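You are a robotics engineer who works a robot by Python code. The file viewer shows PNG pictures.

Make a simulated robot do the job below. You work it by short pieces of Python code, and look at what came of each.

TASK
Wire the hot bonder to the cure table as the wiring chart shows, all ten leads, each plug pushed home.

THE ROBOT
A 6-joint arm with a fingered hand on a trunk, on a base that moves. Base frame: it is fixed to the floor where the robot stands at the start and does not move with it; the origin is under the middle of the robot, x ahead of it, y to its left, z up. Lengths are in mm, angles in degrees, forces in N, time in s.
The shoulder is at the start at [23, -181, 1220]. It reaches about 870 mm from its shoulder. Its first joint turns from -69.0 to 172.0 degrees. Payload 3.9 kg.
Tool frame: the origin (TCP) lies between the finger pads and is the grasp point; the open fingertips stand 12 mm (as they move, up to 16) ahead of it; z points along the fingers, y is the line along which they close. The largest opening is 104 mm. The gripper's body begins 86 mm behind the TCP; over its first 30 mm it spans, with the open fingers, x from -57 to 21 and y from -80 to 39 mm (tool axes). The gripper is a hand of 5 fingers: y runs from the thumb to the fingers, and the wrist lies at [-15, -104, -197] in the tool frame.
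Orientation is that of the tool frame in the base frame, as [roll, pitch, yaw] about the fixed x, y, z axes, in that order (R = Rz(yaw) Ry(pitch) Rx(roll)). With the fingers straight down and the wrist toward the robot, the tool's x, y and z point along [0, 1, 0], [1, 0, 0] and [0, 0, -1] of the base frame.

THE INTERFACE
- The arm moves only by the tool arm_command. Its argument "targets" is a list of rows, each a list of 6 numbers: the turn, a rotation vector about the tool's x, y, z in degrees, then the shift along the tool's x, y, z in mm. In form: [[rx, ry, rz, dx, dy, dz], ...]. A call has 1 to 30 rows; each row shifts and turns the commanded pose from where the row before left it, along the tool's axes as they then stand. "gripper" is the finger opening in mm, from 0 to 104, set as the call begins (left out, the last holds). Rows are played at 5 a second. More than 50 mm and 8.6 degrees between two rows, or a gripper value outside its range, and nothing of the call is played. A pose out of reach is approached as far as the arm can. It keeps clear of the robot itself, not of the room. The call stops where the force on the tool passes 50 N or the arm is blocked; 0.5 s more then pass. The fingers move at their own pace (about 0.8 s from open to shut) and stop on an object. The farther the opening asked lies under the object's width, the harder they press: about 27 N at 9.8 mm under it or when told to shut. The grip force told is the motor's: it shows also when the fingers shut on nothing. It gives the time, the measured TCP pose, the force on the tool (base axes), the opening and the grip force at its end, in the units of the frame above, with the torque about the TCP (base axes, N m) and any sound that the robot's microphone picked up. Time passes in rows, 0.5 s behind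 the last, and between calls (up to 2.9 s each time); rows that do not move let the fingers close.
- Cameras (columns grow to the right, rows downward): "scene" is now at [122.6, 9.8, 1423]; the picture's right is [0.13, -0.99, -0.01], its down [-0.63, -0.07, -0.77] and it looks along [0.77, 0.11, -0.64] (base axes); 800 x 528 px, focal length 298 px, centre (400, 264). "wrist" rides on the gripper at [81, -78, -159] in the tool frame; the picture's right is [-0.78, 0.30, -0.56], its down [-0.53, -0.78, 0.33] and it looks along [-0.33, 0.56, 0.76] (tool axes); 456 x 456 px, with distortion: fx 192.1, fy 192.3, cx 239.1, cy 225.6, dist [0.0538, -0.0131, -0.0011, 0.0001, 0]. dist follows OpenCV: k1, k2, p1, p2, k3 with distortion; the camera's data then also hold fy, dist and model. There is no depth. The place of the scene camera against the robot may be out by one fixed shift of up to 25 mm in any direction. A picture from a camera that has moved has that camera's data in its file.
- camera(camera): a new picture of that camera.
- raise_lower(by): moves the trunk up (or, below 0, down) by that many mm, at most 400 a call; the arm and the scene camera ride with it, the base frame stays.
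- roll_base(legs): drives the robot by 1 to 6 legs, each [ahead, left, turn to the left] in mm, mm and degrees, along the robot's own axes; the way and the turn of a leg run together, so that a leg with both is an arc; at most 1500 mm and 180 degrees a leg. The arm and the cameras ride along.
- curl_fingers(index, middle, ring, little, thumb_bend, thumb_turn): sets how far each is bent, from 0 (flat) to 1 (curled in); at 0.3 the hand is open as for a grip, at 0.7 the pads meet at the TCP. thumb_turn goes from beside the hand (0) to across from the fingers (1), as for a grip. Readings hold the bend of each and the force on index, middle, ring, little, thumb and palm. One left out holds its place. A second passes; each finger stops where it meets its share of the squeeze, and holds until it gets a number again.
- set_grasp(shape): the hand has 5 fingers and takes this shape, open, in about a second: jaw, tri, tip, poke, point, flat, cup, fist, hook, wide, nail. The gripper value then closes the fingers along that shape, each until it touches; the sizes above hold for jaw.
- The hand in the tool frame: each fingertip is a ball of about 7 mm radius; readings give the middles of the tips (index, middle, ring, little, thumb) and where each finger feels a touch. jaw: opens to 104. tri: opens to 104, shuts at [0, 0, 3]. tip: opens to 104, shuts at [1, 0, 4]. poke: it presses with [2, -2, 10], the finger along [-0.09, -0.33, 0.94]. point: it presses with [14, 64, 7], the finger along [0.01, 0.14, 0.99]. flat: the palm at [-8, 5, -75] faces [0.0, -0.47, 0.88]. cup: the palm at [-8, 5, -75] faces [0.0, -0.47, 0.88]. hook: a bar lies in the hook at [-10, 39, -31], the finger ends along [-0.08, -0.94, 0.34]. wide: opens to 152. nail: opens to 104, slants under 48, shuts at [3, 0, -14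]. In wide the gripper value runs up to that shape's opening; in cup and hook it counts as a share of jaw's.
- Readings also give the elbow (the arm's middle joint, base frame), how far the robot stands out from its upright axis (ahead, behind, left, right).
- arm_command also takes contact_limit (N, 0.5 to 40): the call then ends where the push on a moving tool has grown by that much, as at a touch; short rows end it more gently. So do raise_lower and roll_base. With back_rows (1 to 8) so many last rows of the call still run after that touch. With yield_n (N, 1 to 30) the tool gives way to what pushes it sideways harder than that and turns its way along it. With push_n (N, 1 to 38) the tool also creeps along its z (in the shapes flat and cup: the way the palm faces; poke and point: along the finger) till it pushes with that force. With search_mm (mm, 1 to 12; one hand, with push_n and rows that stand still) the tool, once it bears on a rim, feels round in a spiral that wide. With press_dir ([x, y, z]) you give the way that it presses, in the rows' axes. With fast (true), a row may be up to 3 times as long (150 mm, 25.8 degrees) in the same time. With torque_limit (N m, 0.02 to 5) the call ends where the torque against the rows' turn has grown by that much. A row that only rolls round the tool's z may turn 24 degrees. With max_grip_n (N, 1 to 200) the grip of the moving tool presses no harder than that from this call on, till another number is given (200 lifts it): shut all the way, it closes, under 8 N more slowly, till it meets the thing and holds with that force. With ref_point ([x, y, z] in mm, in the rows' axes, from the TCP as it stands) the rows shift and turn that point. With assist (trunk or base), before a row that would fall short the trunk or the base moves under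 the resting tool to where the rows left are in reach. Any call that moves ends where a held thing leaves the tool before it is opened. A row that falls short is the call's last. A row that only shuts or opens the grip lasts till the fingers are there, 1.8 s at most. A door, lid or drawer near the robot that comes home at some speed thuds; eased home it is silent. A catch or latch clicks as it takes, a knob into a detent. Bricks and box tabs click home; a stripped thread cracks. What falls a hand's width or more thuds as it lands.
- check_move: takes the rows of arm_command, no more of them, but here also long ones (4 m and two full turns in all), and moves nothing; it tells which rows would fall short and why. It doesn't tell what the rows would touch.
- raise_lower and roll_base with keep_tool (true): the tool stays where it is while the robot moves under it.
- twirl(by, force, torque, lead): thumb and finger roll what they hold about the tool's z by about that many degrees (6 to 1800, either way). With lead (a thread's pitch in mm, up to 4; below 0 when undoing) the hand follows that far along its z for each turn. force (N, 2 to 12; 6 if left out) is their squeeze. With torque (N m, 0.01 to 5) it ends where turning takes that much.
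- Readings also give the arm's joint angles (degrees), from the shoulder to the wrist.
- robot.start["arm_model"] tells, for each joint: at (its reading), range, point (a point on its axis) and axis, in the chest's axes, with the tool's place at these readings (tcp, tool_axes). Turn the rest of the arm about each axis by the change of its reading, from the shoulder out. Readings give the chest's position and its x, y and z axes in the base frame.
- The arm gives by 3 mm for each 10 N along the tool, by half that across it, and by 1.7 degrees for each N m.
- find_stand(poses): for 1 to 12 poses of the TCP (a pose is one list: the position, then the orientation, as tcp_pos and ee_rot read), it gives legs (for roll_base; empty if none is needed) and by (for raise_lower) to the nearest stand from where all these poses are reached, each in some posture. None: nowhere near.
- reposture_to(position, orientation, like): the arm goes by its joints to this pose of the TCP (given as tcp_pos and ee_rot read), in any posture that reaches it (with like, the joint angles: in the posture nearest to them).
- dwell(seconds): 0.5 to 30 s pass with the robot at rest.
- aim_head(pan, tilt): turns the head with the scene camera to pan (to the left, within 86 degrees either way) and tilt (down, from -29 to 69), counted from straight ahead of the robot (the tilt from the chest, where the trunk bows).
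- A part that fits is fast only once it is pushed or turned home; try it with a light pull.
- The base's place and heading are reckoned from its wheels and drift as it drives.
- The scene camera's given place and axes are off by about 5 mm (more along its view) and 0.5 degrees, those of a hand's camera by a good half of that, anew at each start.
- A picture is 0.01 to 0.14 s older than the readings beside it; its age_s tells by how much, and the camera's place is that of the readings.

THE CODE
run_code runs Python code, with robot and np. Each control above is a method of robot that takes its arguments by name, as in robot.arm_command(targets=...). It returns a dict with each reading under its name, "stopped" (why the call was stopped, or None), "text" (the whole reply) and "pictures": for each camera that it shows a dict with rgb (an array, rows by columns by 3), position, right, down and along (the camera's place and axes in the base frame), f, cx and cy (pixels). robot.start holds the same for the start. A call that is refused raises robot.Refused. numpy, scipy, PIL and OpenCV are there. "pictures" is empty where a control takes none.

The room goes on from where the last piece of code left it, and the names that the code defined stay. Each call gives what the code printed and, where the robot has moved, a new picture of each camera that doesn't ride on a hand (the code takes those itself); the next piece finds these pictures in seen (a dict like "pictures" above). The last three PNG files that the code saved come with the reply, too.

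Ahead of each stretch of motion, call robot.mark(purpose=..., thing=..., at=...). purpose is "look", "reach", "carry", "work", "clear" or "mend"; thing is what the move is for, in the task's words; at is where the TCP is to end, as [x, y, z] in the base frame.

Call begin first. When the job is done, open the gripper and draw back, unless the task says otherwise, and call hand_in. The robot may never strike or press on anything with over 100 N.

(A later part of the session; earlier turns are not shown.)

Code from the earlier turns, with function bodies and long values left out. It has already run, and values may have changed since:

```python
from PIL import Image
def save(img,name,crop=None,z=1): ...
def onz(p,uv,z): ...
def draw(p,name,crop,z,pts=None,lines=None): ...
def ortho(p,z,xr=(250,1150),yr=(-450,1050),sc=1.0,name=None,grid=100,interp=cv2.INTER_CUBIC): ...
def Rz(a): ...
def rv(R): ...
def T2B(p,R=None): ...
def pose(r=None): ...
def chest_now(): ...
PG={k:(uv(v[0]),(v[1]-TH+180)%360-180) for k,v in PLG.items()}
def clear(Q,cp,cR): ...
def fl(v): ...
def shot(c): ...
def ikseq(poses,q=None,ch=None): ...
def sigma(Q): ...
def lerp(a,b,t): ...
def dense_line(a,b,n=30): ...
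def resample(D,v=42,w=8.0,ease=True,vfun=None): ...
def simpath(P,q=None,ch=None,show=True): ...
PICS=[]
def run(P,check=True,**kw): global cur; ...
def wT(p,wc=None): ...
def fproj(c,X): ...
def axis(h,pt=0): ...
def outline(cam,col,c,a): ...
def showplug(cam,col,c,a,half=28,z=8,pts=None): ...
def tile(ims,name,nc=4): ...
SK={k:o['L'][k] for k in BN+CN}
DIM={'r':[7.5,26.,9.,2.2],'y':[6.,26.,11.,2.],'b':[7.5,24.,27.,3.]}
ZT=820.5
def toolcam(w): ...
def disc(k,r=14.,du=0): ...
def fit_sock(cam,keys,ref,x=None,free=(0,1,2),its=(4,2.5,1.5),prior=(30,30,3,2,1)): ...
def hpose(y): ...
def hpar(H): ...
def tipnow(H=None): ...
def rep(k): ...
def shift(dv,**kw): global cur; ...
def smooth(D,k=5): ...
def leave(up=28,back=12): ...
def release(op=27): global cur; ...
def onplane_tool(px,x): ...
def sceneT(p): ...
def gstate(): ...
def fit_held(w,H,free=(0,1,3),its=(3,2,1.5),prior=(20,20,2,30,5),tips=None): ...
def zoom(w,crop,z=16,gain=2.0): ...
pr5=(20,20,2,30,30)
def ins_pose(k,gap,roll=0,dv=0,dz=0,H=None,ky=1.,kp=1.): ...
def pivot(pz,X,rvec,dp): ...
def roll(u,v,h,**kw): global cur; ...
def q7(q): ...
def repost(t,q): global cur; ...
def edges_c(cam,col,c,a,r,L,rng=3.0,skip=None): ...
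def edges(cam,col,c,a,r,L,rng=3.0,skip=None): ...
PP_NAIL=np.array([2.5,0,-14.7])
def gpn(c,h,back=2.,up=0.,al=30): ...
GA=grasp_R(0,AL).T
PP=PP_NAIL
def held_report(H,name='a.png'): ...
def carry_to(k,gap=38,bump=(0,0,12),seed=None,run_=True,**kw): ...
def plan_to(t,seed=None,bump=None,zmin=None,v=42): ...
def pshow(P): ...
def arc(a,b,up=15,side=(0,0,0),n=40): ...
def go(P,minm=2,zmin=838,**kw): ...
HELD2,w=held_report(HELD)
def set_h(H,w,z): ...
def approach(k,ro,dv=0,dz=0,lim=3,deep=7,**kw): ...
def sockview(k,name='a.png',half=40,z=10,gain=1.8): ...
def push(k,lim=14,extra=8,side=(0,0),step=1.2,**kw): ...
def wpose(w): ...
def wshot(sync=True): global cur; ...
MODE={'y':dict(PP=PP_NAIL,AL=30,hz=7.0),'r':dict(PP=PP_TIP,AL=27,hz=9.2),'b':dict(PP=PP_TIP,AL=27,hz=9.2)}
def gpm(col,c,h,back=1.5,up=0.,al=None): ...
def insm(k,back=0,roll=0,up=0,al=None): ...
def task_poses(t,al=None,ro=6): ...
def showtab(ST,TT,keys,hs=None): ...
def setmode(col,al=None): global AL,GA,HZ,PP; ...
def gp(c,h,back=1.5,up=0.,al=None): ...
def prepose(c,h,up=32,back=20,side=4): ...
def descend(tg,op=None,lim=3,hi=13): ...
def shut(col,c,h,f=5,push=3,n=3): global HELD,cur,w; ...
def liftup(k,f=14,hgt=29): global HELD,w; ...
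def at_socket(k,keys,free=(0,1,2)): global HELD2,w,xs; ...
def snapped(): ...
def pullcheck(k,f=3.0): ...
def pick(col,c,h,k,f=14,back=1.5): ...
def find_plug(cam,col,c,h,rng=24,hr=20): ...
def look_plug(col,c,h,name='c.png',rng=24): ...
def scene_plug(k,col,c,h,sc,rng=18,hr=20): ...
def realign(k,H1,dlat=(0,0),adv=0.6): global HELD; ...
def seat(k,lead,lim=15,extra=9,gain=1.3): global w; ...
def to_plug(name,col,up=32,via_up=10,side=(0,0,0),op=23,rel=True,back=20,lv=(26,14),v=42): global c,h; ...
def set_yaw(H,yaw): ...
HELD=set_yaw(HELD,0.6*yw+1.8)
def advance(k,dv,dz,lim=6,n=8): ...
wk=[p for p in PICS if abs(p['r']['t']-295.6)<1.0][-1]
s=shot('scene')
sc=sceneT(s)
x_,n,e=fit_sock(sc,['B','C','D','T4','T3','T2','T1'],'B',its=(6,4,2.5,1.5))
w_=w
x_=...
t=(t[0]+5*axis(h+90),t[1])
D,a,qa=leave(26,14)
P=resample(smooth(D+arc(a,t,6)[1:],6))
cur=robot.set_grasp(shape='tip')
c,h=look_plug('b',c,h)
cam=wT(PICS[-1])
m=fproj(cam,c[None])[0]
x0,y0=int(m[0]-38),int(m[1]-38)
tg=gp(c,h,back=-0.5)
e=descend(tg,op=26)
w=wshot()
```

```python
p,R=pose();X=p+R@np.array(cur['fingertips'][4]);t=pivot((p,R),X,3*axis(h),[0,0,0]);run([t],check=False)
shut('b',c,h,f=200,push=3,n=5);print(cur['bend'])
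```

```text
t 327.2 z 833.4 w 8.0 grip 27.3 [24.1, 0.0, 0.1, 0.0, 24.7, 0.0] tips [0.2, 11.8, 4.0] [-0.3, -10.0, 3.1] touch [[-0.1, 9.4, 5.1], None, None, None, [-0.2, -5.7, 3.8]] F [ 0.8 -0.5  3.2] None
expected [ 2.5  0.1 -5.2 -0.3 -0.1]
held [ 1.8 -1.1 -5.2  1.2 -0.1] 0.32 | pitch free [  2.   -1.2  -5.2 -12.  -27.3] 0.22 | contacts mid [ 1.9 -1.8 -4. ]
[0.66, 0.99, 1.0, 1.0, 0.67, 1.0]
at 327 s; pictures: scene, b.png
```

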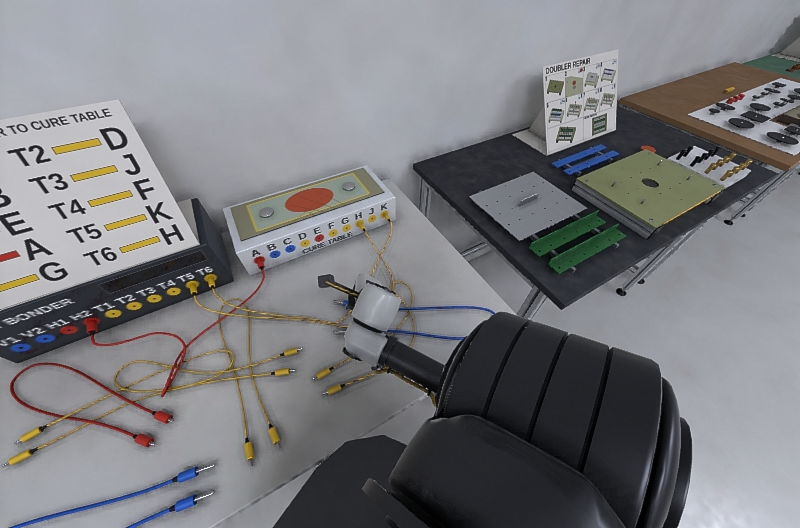

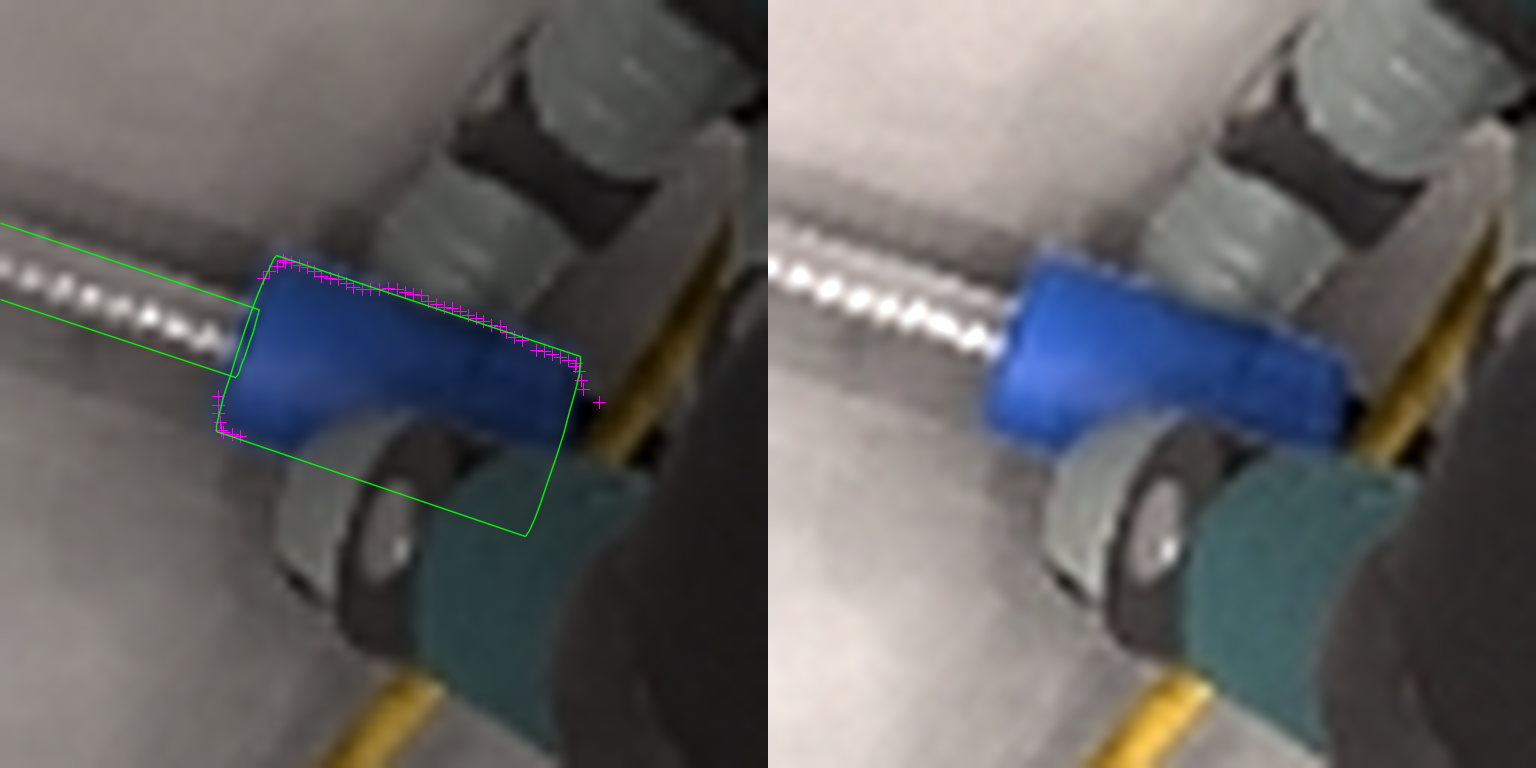

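```python
edges=edges_c
robot.mark(purpose='carry',thing='blue lead plug to socket B',at=fl(T2B(insm('B',54)[0])))
a_=axis(h);shift([np.array([0,0,4.])+1*a_,np.array([0,0,8.])+6*a_,np.array([0,0,8.])+10*a_,np.array([0,0,8.])+10*a_]);gstate()
def held_report(H,name='a.png',half=None):
    half=half or (40 if H['col']=='b' else 32);z=768//(2*half)
    w=wshot();mid=np.mean([cur['touch'][0],cur['touch'][4]],0) if cur.get('touch') and cur['touch'][0] and cur['touch'][4] else PP
    y=hpar(H);H=dict(H);H['c'],H['a']=hpose(y);H1,y1,e1,E1=fit_held(w,H,its=(4,2.5,1.5));H2,y2,e2,E2=fit_held(w,H1,free=(0,1,3,4),prior=pr5,its=(2,1.5))
    print('held',y1.round(1),round(e1,2),'| pitch free',y2.round(1),round(e2,2),'| contacts mid',(GA.T@mid).round(1))
    cc=H1['c']+H1['a']*(10 if H['col']=='b' else 0);m=fproj(toolcam(w),cc[None])[0].astype(int);crop=(m[0]-half,m[1]-half,m[0]+half,m[1]+half)
    Image.fromarray(np.hstack([draw(toolcam(w),None,crop,z,E1,outline(toolcam(w),H['col'],H1['c'],H1['a'])),zoom(w,crop,z,1.6)])).save(name);return H1,w
HELD,w=held_report(HELD)
```

```text
t 328.5 z 859.6 w 7.0 grip 12.2 [10.4, 0.0, 0.1, 0.0, 11.3, 0.0] tips [0.2, 11.8, 4.0] [-0.8, -11.3, 3.0] touch [[-0.5, 8.6, 6.2], None, None, None, [-1.5, -6.2, 5.2]] F [-0.6 -0.2  0.6] None
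held [ 1.  -0.2 -5.2  3.9 -0.1] 0.14 | pitch free [ 1.  -0.2 -5.2  3.6 -0.7] 0.12 | contacts mid [ 1.7 -1.2 -5.5]
at 329 s; pictures: scene, a.png
```

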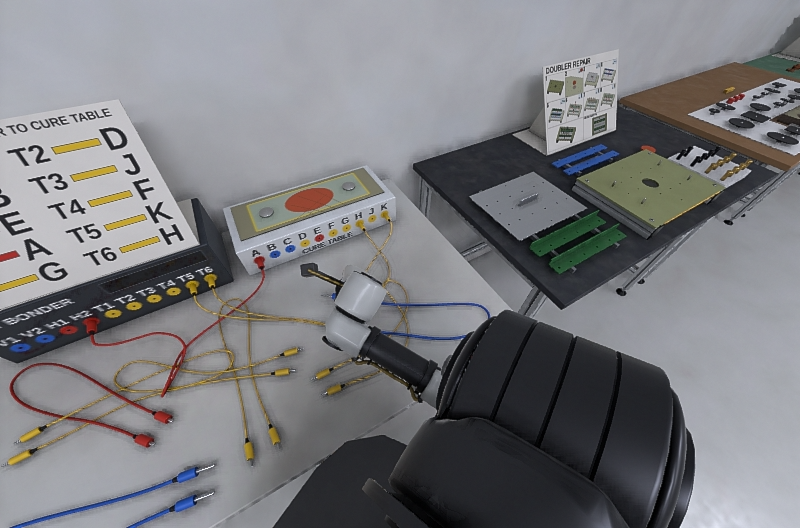

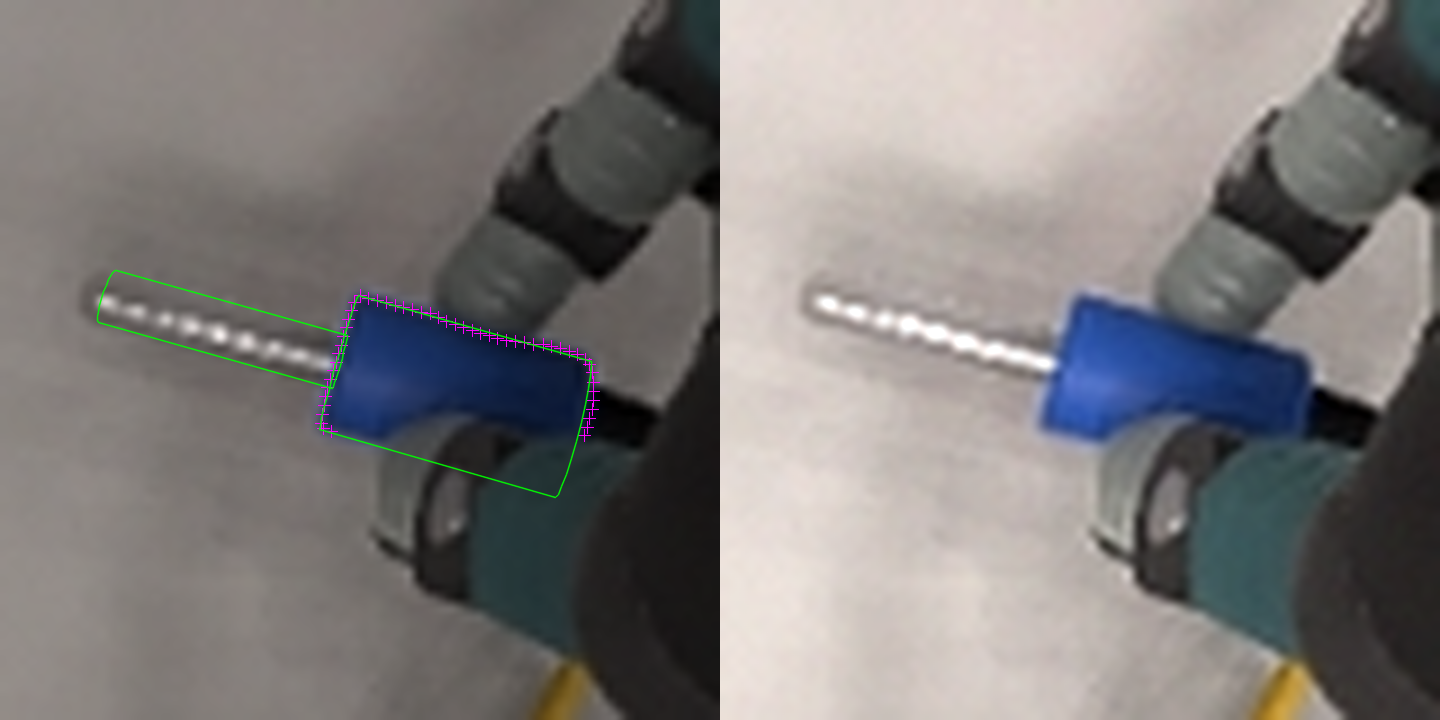

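```python
p,R=pose();cc=p+R@HELD['c'];aa=R@HELD['a'];c=np.r_[cc[:2],ZT+7.7];h=float(np.degrees(np.arctan2(aa[1],aa[0])));print(c,h)
robot.mark(purpose='mend',thing='blue lead plug (grip too shallow)',at=fl(T2B(p-[0,0,26])))
shift([[0,0,-8],[0,0,-8],[0,0,-5],[0,0,-2.5],[0,0,-1.5],[0,0,-1]],contact_limit=2);gstate()
cur=robot.arm_command(targets=[[0]*6],gripper=26)
MODE['b']=dict(PP=PP_NAIL,AL=25,hz=7.0);MODE['r']=dict(PP=PP_NAIL,AL=25,hz=7.0);MODE['y']['AL']=28;setmode('b')
t=gp(c,h,back=4,up=41);a=pose();P=resample(dense_line(a,t,8),v=12);go(P,zmin=0)
cur=robot.set_grasp(shape='nail');gstate()
c,h=look_plug('b',c,h)
```

```text
[655.32 -53.01 828.2 ] 52.505426991905324
t 331.0 z 833.8 w 7.8 grip 12.0 [11.6, 0.1, 0.0, 0.0, 11.7, 0.2] tips [2.8, 11.9, 4.3] [-3.2, -11.1, 2.9] touch [[0.9, 7.9, 6.1], None, None, None, [-2.6, -5.9, 3.9]] F [0.2 0.2 0.9] stopped in row 6: the force on the tool changed by as much as was asked; the commanded pose now lies on the row's line, as far along as the tool got
{'n': 3, 'err': np.float64(0.0), 'margin': [54.0, 39.0, 31.0, 152.0, 49.0, 87.0], 'clear': 71, 'sigma': 88, 'step': 3, 'zmin': 840, 'qend': [-12.0, 17.0, 113.0, -12.0, -66.0, 81.0]}
t 334.5 z 854.5 w 92.8 grip 0.0 [0.0, 0.0, 0.0, 0.1, 0.0, 0.0] tips [0.4, 58.3, 2.7] [0.0, -58.7, 2.0] touch None F [-0.3 -1.  -0.2] None
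plug [655.8 -54.2 828.2] 59.6 res 0.09 frac 1.0 moved [ 0.5 -1.2]
at 335 s; pictures: scene, c.png
```

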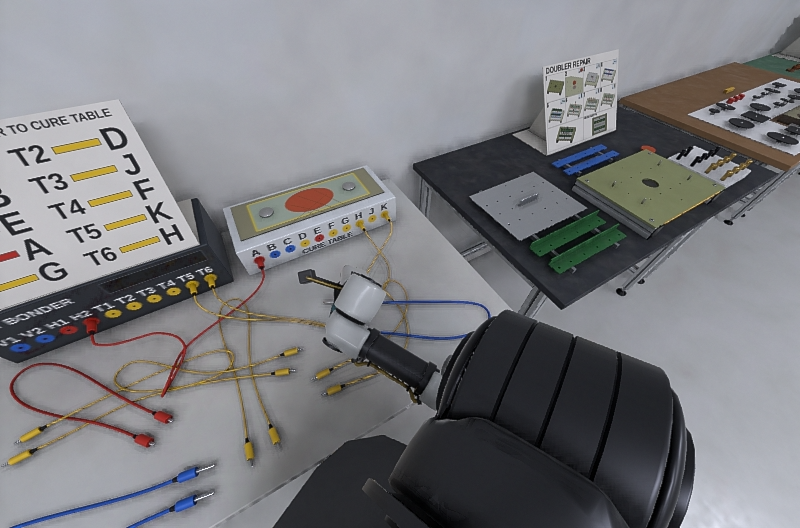

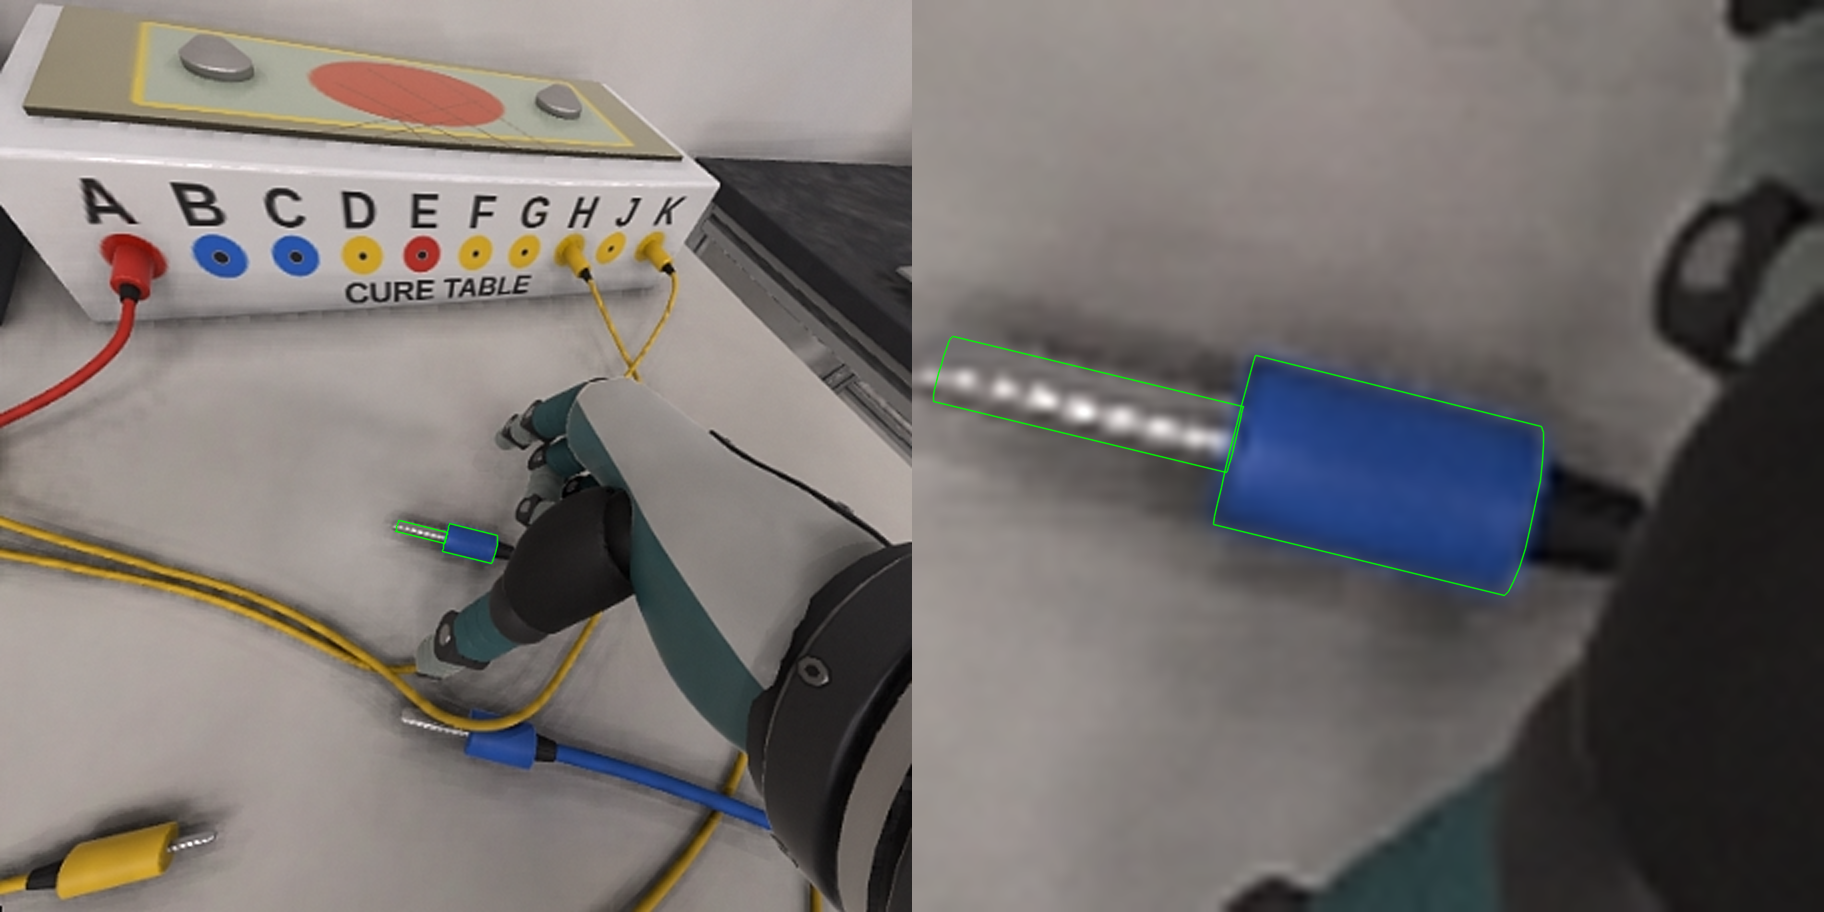

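```python
DIM['b']=[7.6,27,29.5,3.0]
tg=gp(c,h,back=4);robot.mark(purpose='reach',thing='blue lead plug',at=fl(T2B(tg[0])));e=descend(tg,op=25);gstate()
w=wshot();tile([showplug(wT(w),'b',c,axis(h),38,12)],'c.png',1)
if abs(e[2])<2.5:
    shut('b',c,h)
    if cur['gripper_force']>3.5 and cur['width']>5: liftup('B',f=16)
```

```text
STOP stopped in row 10: the force on the tool changed by as much as was asked; the commanded pose now lies on the row's line, as far along as the tool got
down: err (array([-1.8,  0.4,  2.4]), array([ 0. ,  0.2, -0. ])) tips z [829.4 830.3] [None, [-11.4, 3.1, -24.4], None, None, None]
t 339.0 z 815.5 w 25.6 grip 0.1 [0.0, 0.5, 0.0, 0.0, 0.0, 0.0] tips [2.4, 19.6, -14.3] [2.6, -21.2, -15.0] touch [None, [-11.4, 3.1, -24.4], None, None, None] F [ 1.  -1.3  1.2] stopped in row 10: the force on the tool changed by as much as was asked; the commanded pose now lies on the row's line, as far along as the tool got
t 341.6 z 812.7 w 13.3 grip 4.9 [4.2, 0.0, 0.0, 0.0, 3.6, 0.0] tips [2.8, 13.7, -14.3] [3.0, -12.7, -16.6] touch [[1.9, 10.1, -13.3], None, None, None, [1.7, -7.8, -14.8]] F [-0.2 -0.1  2.9] None
expected [-1.  -0.3 15.4  0.1  0.1]
held [-0.3 -0.5 15.4 -0.7  0.1] 0.07 | pitch free [-0.4 -0.5 15.4 -1.4 -1.5] 0.1 | contacts mid [-4.3 -1.2 13.5]
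t 342.7 z 841.7 w 11.5 grip 15.7 [13.6, 0.1, 0.0, 0.0, 13.7, 0.0] tips [2.6, 11.9, -13.6] [3.3, -12.2, -16.2] touch [[2.5, 8.3, -13.5], None, None, None, [3.5, -6.4, -14.6]] F [-0.6 -0.5 -0.7] None
held [-0.5 -0.5 15.4 -1.3  0.1] 0.06 | pitch free [-0.4 -0.5 15.4 -0.6  1.3] 0.05 | contacts mid [-3.2 -1.  14. ]
at 343 s; pictures: scene, c.png, b.png, a.png
```

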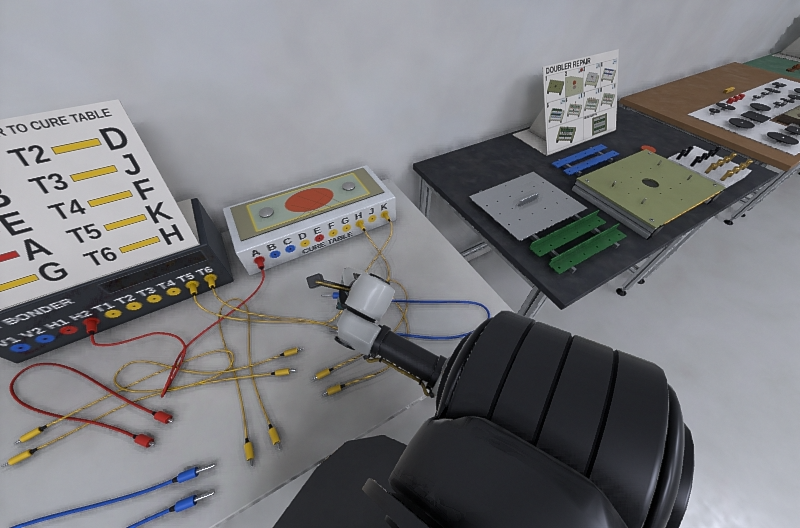

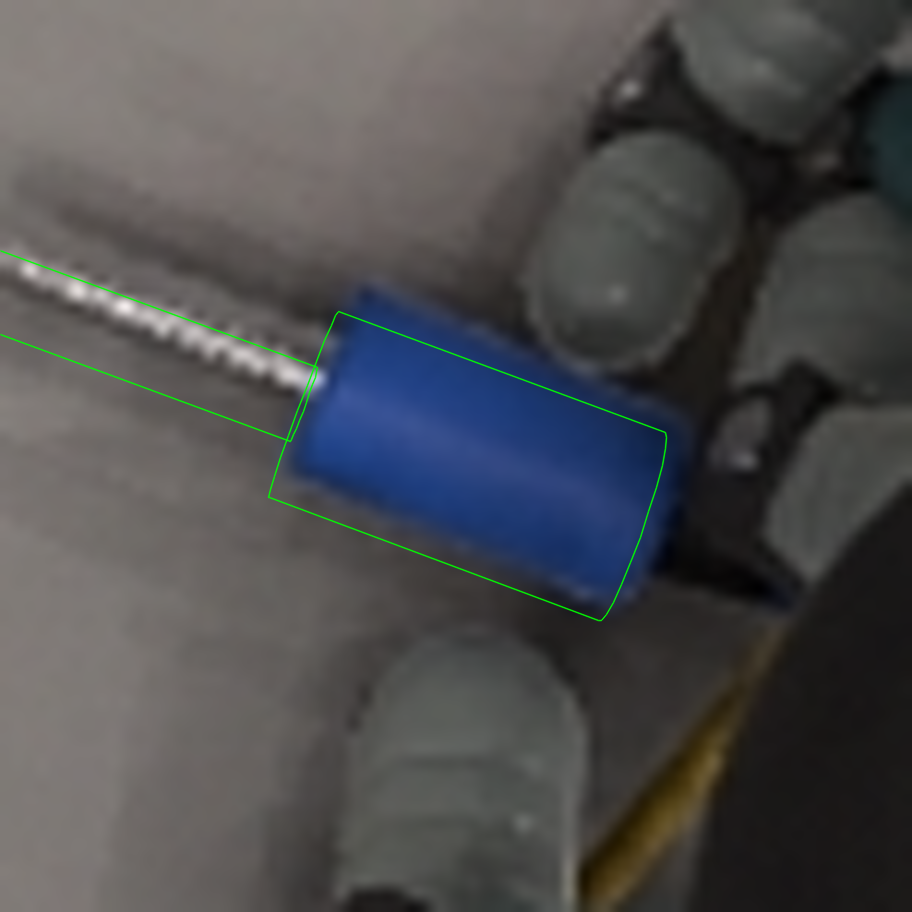

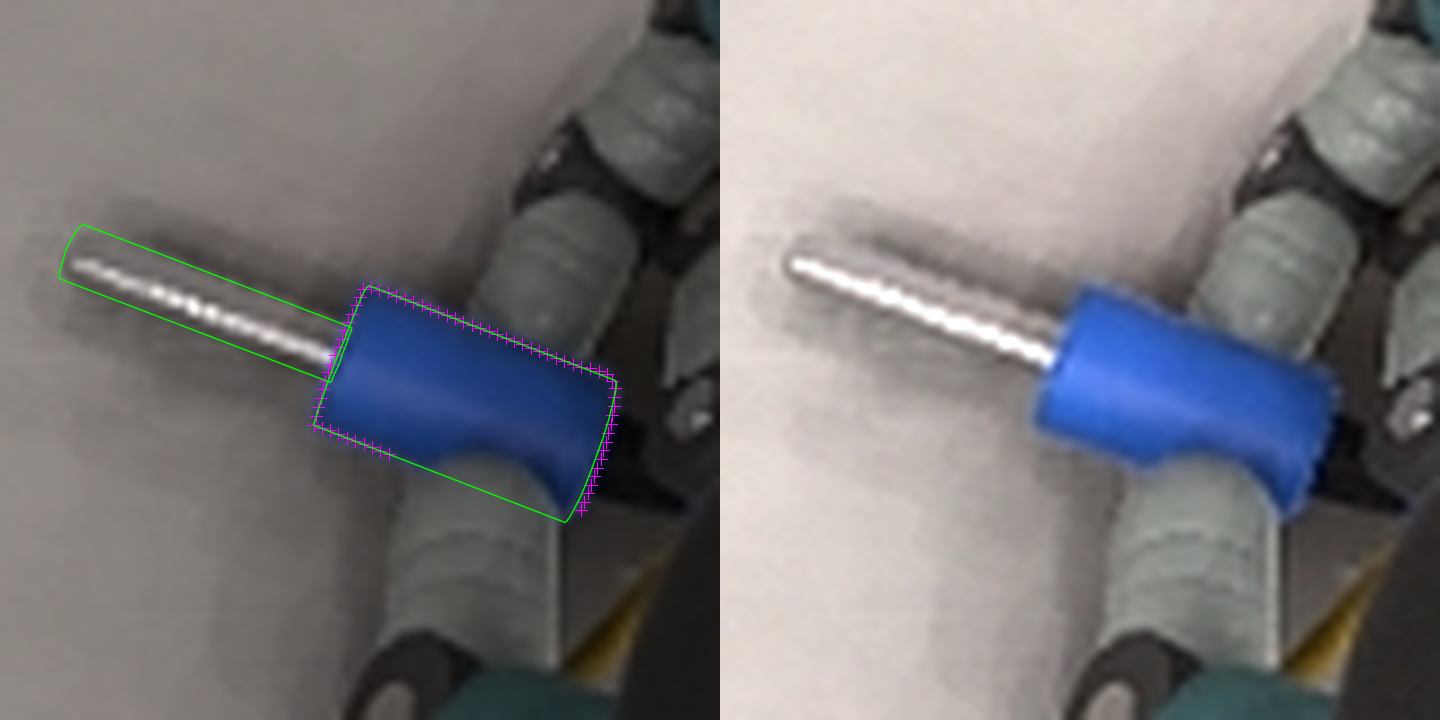

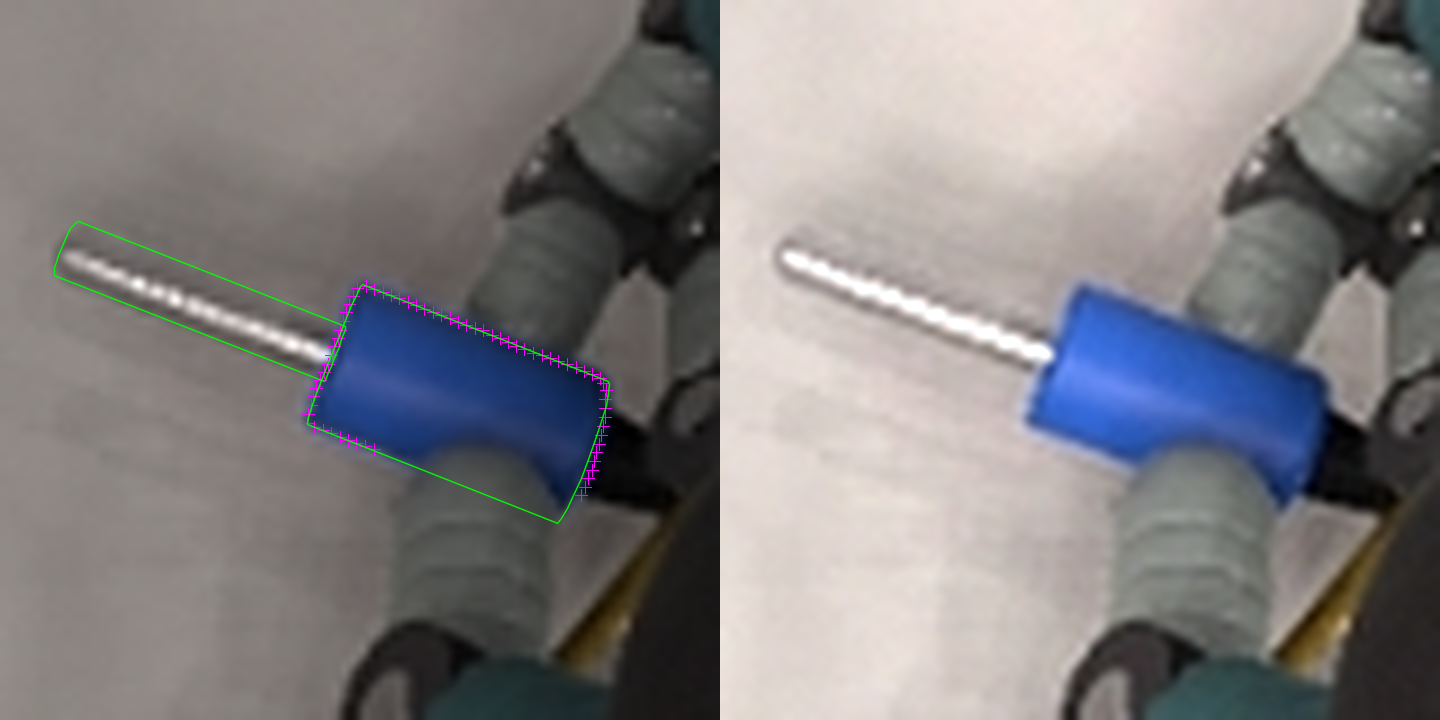

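```python
ROLL=5;t=ins_pose('B',32,ROLL);P=resample(arc(pose(),t,10),v=34);pshow(P)
Q,E=ikseq(P+[ins_pose('B',-37,ROLL)]);print(Q[-1].round(),E[-1],sigma(Q[-1:]),clear(Q[-1:],*chest_now()))
assert go(P,gripper=0,max_grip_n=20)
gstate();at_socket('B',['B','C','D','E'])
```

```text
[[662, -52, 858], [679, -39, 863], [695, -25, 867], [712, -11, 869], [729, 2, 870], [745, 16, 869], [762, 30, 867], [774, 40, 865], [779, 44, 864]]
[ 50.  -0.  25. -41. -73. 135.] 0.00018142605707805622 [36.58] [29.78]
{'n': 9, 'err': np.float64(0.0), 'margin': [56.0, 20.0, 34.0, 122.0, 30.0, 45.0], 'clear': 74, 'sigma': 86, 'step': 10, 'zmin': 844, 'qend': [32.0, -3.0, 57.0, -42.0, -85.0, 127.0]}
t 345.7 z 848.5 w 10.3 grip 19.6 [17.3, 0.0, 0.1, 0.0, 17.0, 0.0] tips [3.8, 12.4, -14.1] [1.0, -10.4, -16.1] touch [[4.4, 7.5, -13.6], None, None, None, [3.3, -5.6, -14.7]] F [-0.5  0.3  0.3] None
held [-0.5 -0.1 15.4  4.4  0.1] 0.17 | pitch free [-0.6 -0.1 15.4  5.9  3.4] 0.12 | contacts mid [-2.5 -1.  14.5]
sock [0.69 1.71 0.09 0.   0.  ] {'B': 70, 'C': 61, 'D': 56, 'E': 53} 0.09
at 346 s; pictures: scene, a.png, b.png
```

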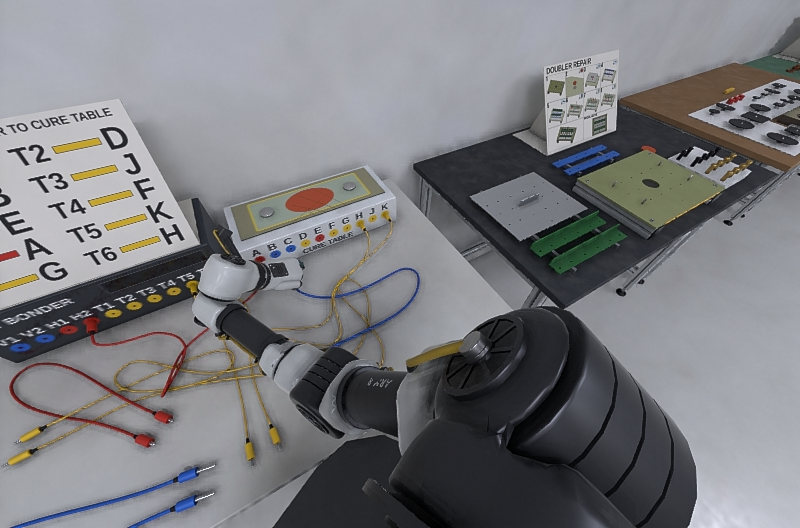

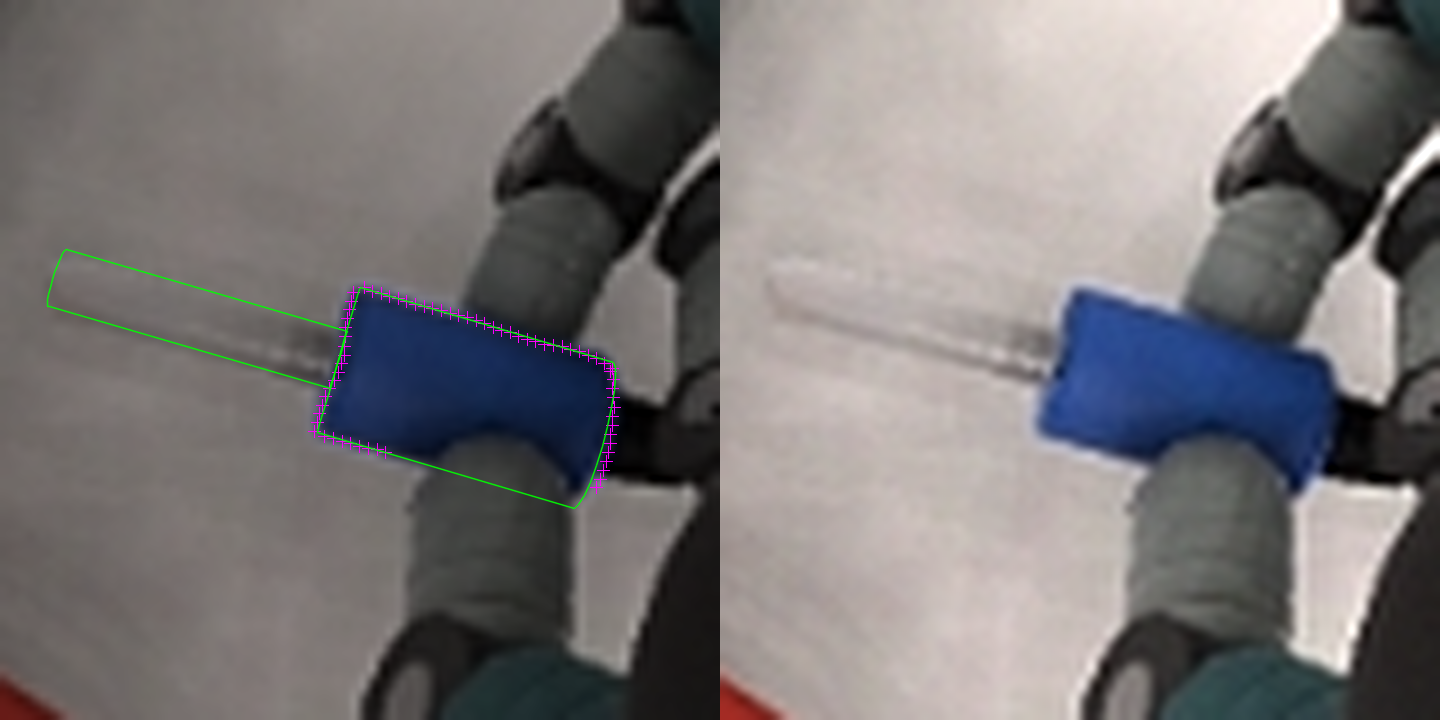

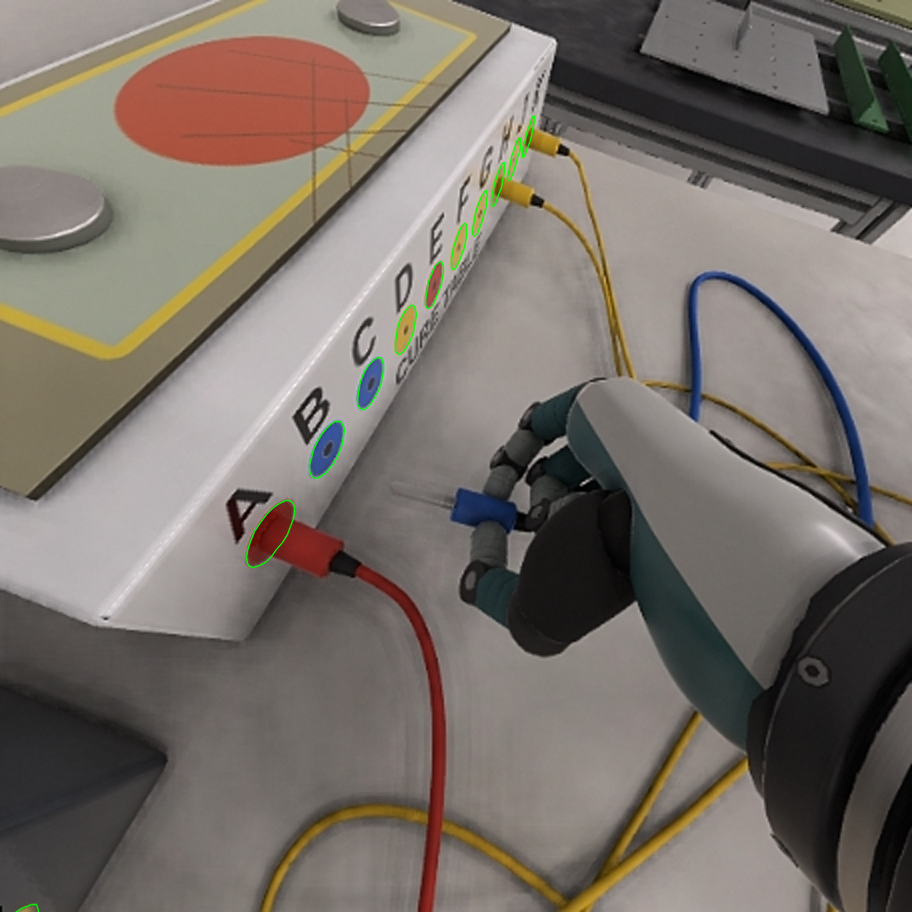

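```python
def set_hp(H,w,z,pitch):
    y=hpar(H);y[2]=z;y[4]=pitch;H=dict(H);H['c'],H['a']=hpose(y);H,y,e,_=fit_held(w,H,its=(2.5,1.5));print('held',y.round(1));return H
HELD=set_hp(HELD2,w,14.5,2.0)
def approach(k,ro,dv=0,dz=0,lim=3,deep=9,**kw):
    a=pose();g=SK[k][0]-tipnow()[0];gs=[x for x in (g-8,g-16,g-24,g-32) if x>9]+[6,3.5]+list(np.arange(2,-min(deep,9)-0.1,-1.5))+list(np.arange(-11,-deep-0.1,-2.5))
    P=[]
    for i,gg in enumerate(gs):
        t=ins_pose(k,gg,ro,dv,dz,**kw);f=min(1,(i+1)/max(1,len([x for x in gs if x>5])));t0=(a[0]+[g-gg,0,0],a[1]);P.append(lerp(t0,t,f))
    Q,inf=simpath(P,show=False);assert min(inf['margin'])>1 and inf['err']<0.6 and inf['clear']>3,inf
    robot.mark(purpose='work',thing='plug into socket '+k,at=fl(T2B(ins_pose(k,-DIM[HELD['col']][2],ro,dv,dz,**kw)[0])))
    run(P,contact_limit=lim);rep(k)
def sockview(k,name='a.png',half=40,z=10,gain=1.4):
    w=wshot();m=fproj(toolcam(w),(HELD['c']+HELD['a']*(20 if HELD['col']=='b' else 12))[None])[0].astype(int);crop=(m[0]-half,m[1]-half,m[0]+half,m[1]+half);cam=wT(w);V=fproj(cam,disc(k))
    w2=dict(w);w2['rgb']=np.clip(w['rgb']*gain,0,255).astype(np.uint8)
    A=draw(w2,None,crop,z,fproj(cam,SK[k][None]),outline(toolcam(w),HELD['col'],HELD['c'],HELD['a'])+[np.r_[V,V[:1]]])
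    Image.fromarray(np.hstack([A,zoom(w,crop,z,gain)])).save(name);print('tip-socket (picture)',(tipnow()-SK[k]).round(1));return w
approach('B',ROLL,dz=0.8,deep=24);gstate();w=sockview('B')
```

```text
held [-0.6 -0.6 14.5  5.4  2. ]
STOP stopped in row 10: the force on the tool changed by as much as was asked; the commanded pose now lies on the row's line, as far along as the tool got
tip-socket [2.1 1.2 0.8] F [-1.3 -0.4  0.6] w 10.1 touch [[4.0, 7.9, -14.0], [3.2, -6.5, -14.8]] ["stopped in row 10: the force on the tool changed by as much as was asked; the commanded pose now lies on the row's line, as far along as the tool got"]
t 348.5 z 851.3 w 10.1 grip 19.5 [17.7, 0.0, 0.0, 0.0, 17.1, 0.0] tips [3.8, 12.4, -14.1] [1.0, -10.4, -16.1] touch [[4.0, 7.9, -14.0], None, None, None, [3.2, -6.5, -14.8]] F [-1.3 -0.4  0.6] stopped in row 10: the force on the tool changed by as much as was asked; the commanded pose now lies on the row's line, as far along as the tool got
tip-socket (picture) [0.7 0.6 1.5]
at 349 s; pictures: scene, a.png
```

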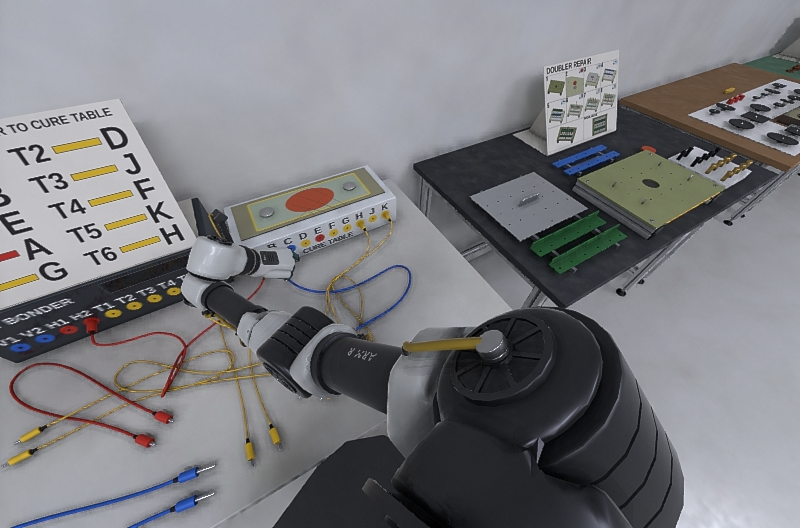

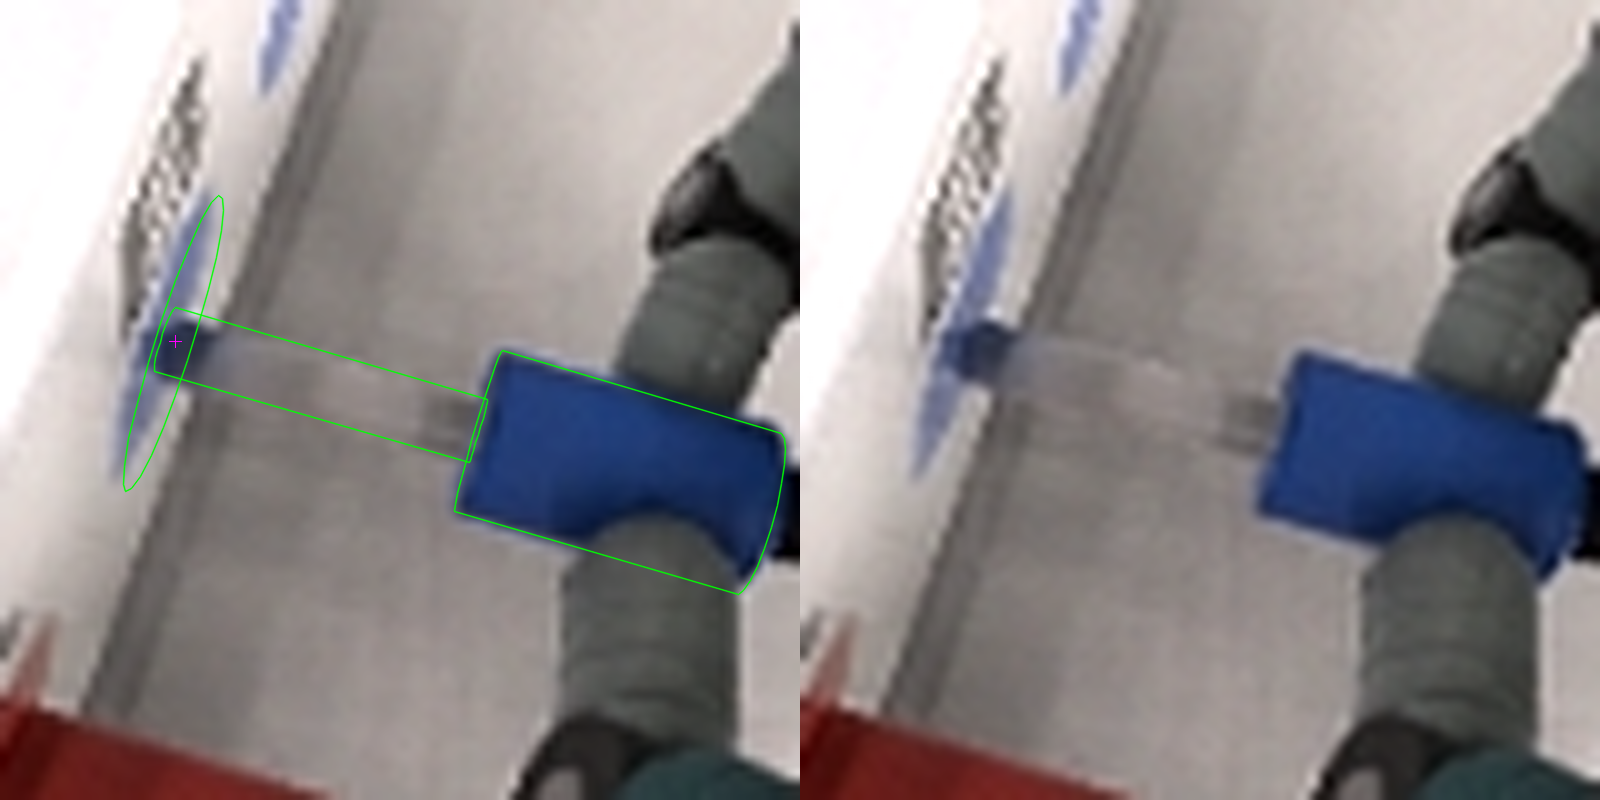

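```python
print(pr5)
for p_ in PICS[-5:]:
    if p_['r']['width']>15: continue
    out=[]
    for p0 in (-4,2,8):
        y=hpar(HELD);y[4]=p0;H=dict(HELD);H['c'],H['a']=hpose(y);H,y,e,_=fit_held(p_,H,its=(3,2));H,y,e,E=fit_held(p_,H,free=(0,1,3,4),prior=(20,20,2,30,60),its=(2,1.5,1.5));out.append((y.round(1).tolist(),round(e,2)))
    print(p_['r']['t'],out)
ims=[]
for p_ in PICS[-4:]:
    m=fproj(toolcam(p_),HELD['c'][None])[0].astype(int);ims.append(zoom(p_,(m[0]-22,m[1]-18,m[0]+22,m[1]+18),18,2.2))
tile(ims,'a.png',2)
s=shot('scene');save(s['rgb'],'b.png',(250,225,330,285),12)
```

```text
(20, 20, 2, 30, 30)
341.6 [([-0.5, -0.9, 14.5, -1.6, -2.0], 0.09), ([-0.3, -0.9, 14.5, 2.9, 6.6], 0.04), ([-0.3, -0.9, 14.5, 2.9, 6.6], 0.04)]
342.7 [([-0.4, -1.0, 14.5, -0.9, 0.8], 0.07), ([-0.4, -1.0, 14.5, -0.8, 0.9], 0.07), ([-0.5, -1.0, 14.5, 2.0, 6.0], 0.05)]
345.7 [([-0.7, -0.6, 14.5, 6.4, 4.1], 0.16), ([-0.8, -0.6, 14.5, 6.4, 4.2], 0.16), ([-0.8, -0.6, 14.5, 6.4, 4.2], 0.16)]
348.5 [([-1.2, -0.6, 14.5, 6.5, 3.7], 0.11), ([-1.2, -0.6, 14.5, 6.5, 3.7], 0.11), ([-1.2, -0.6, 14.5, 6.5, 3.7], 0.12)]
at 349 s; pictures: a.png, b.png
```

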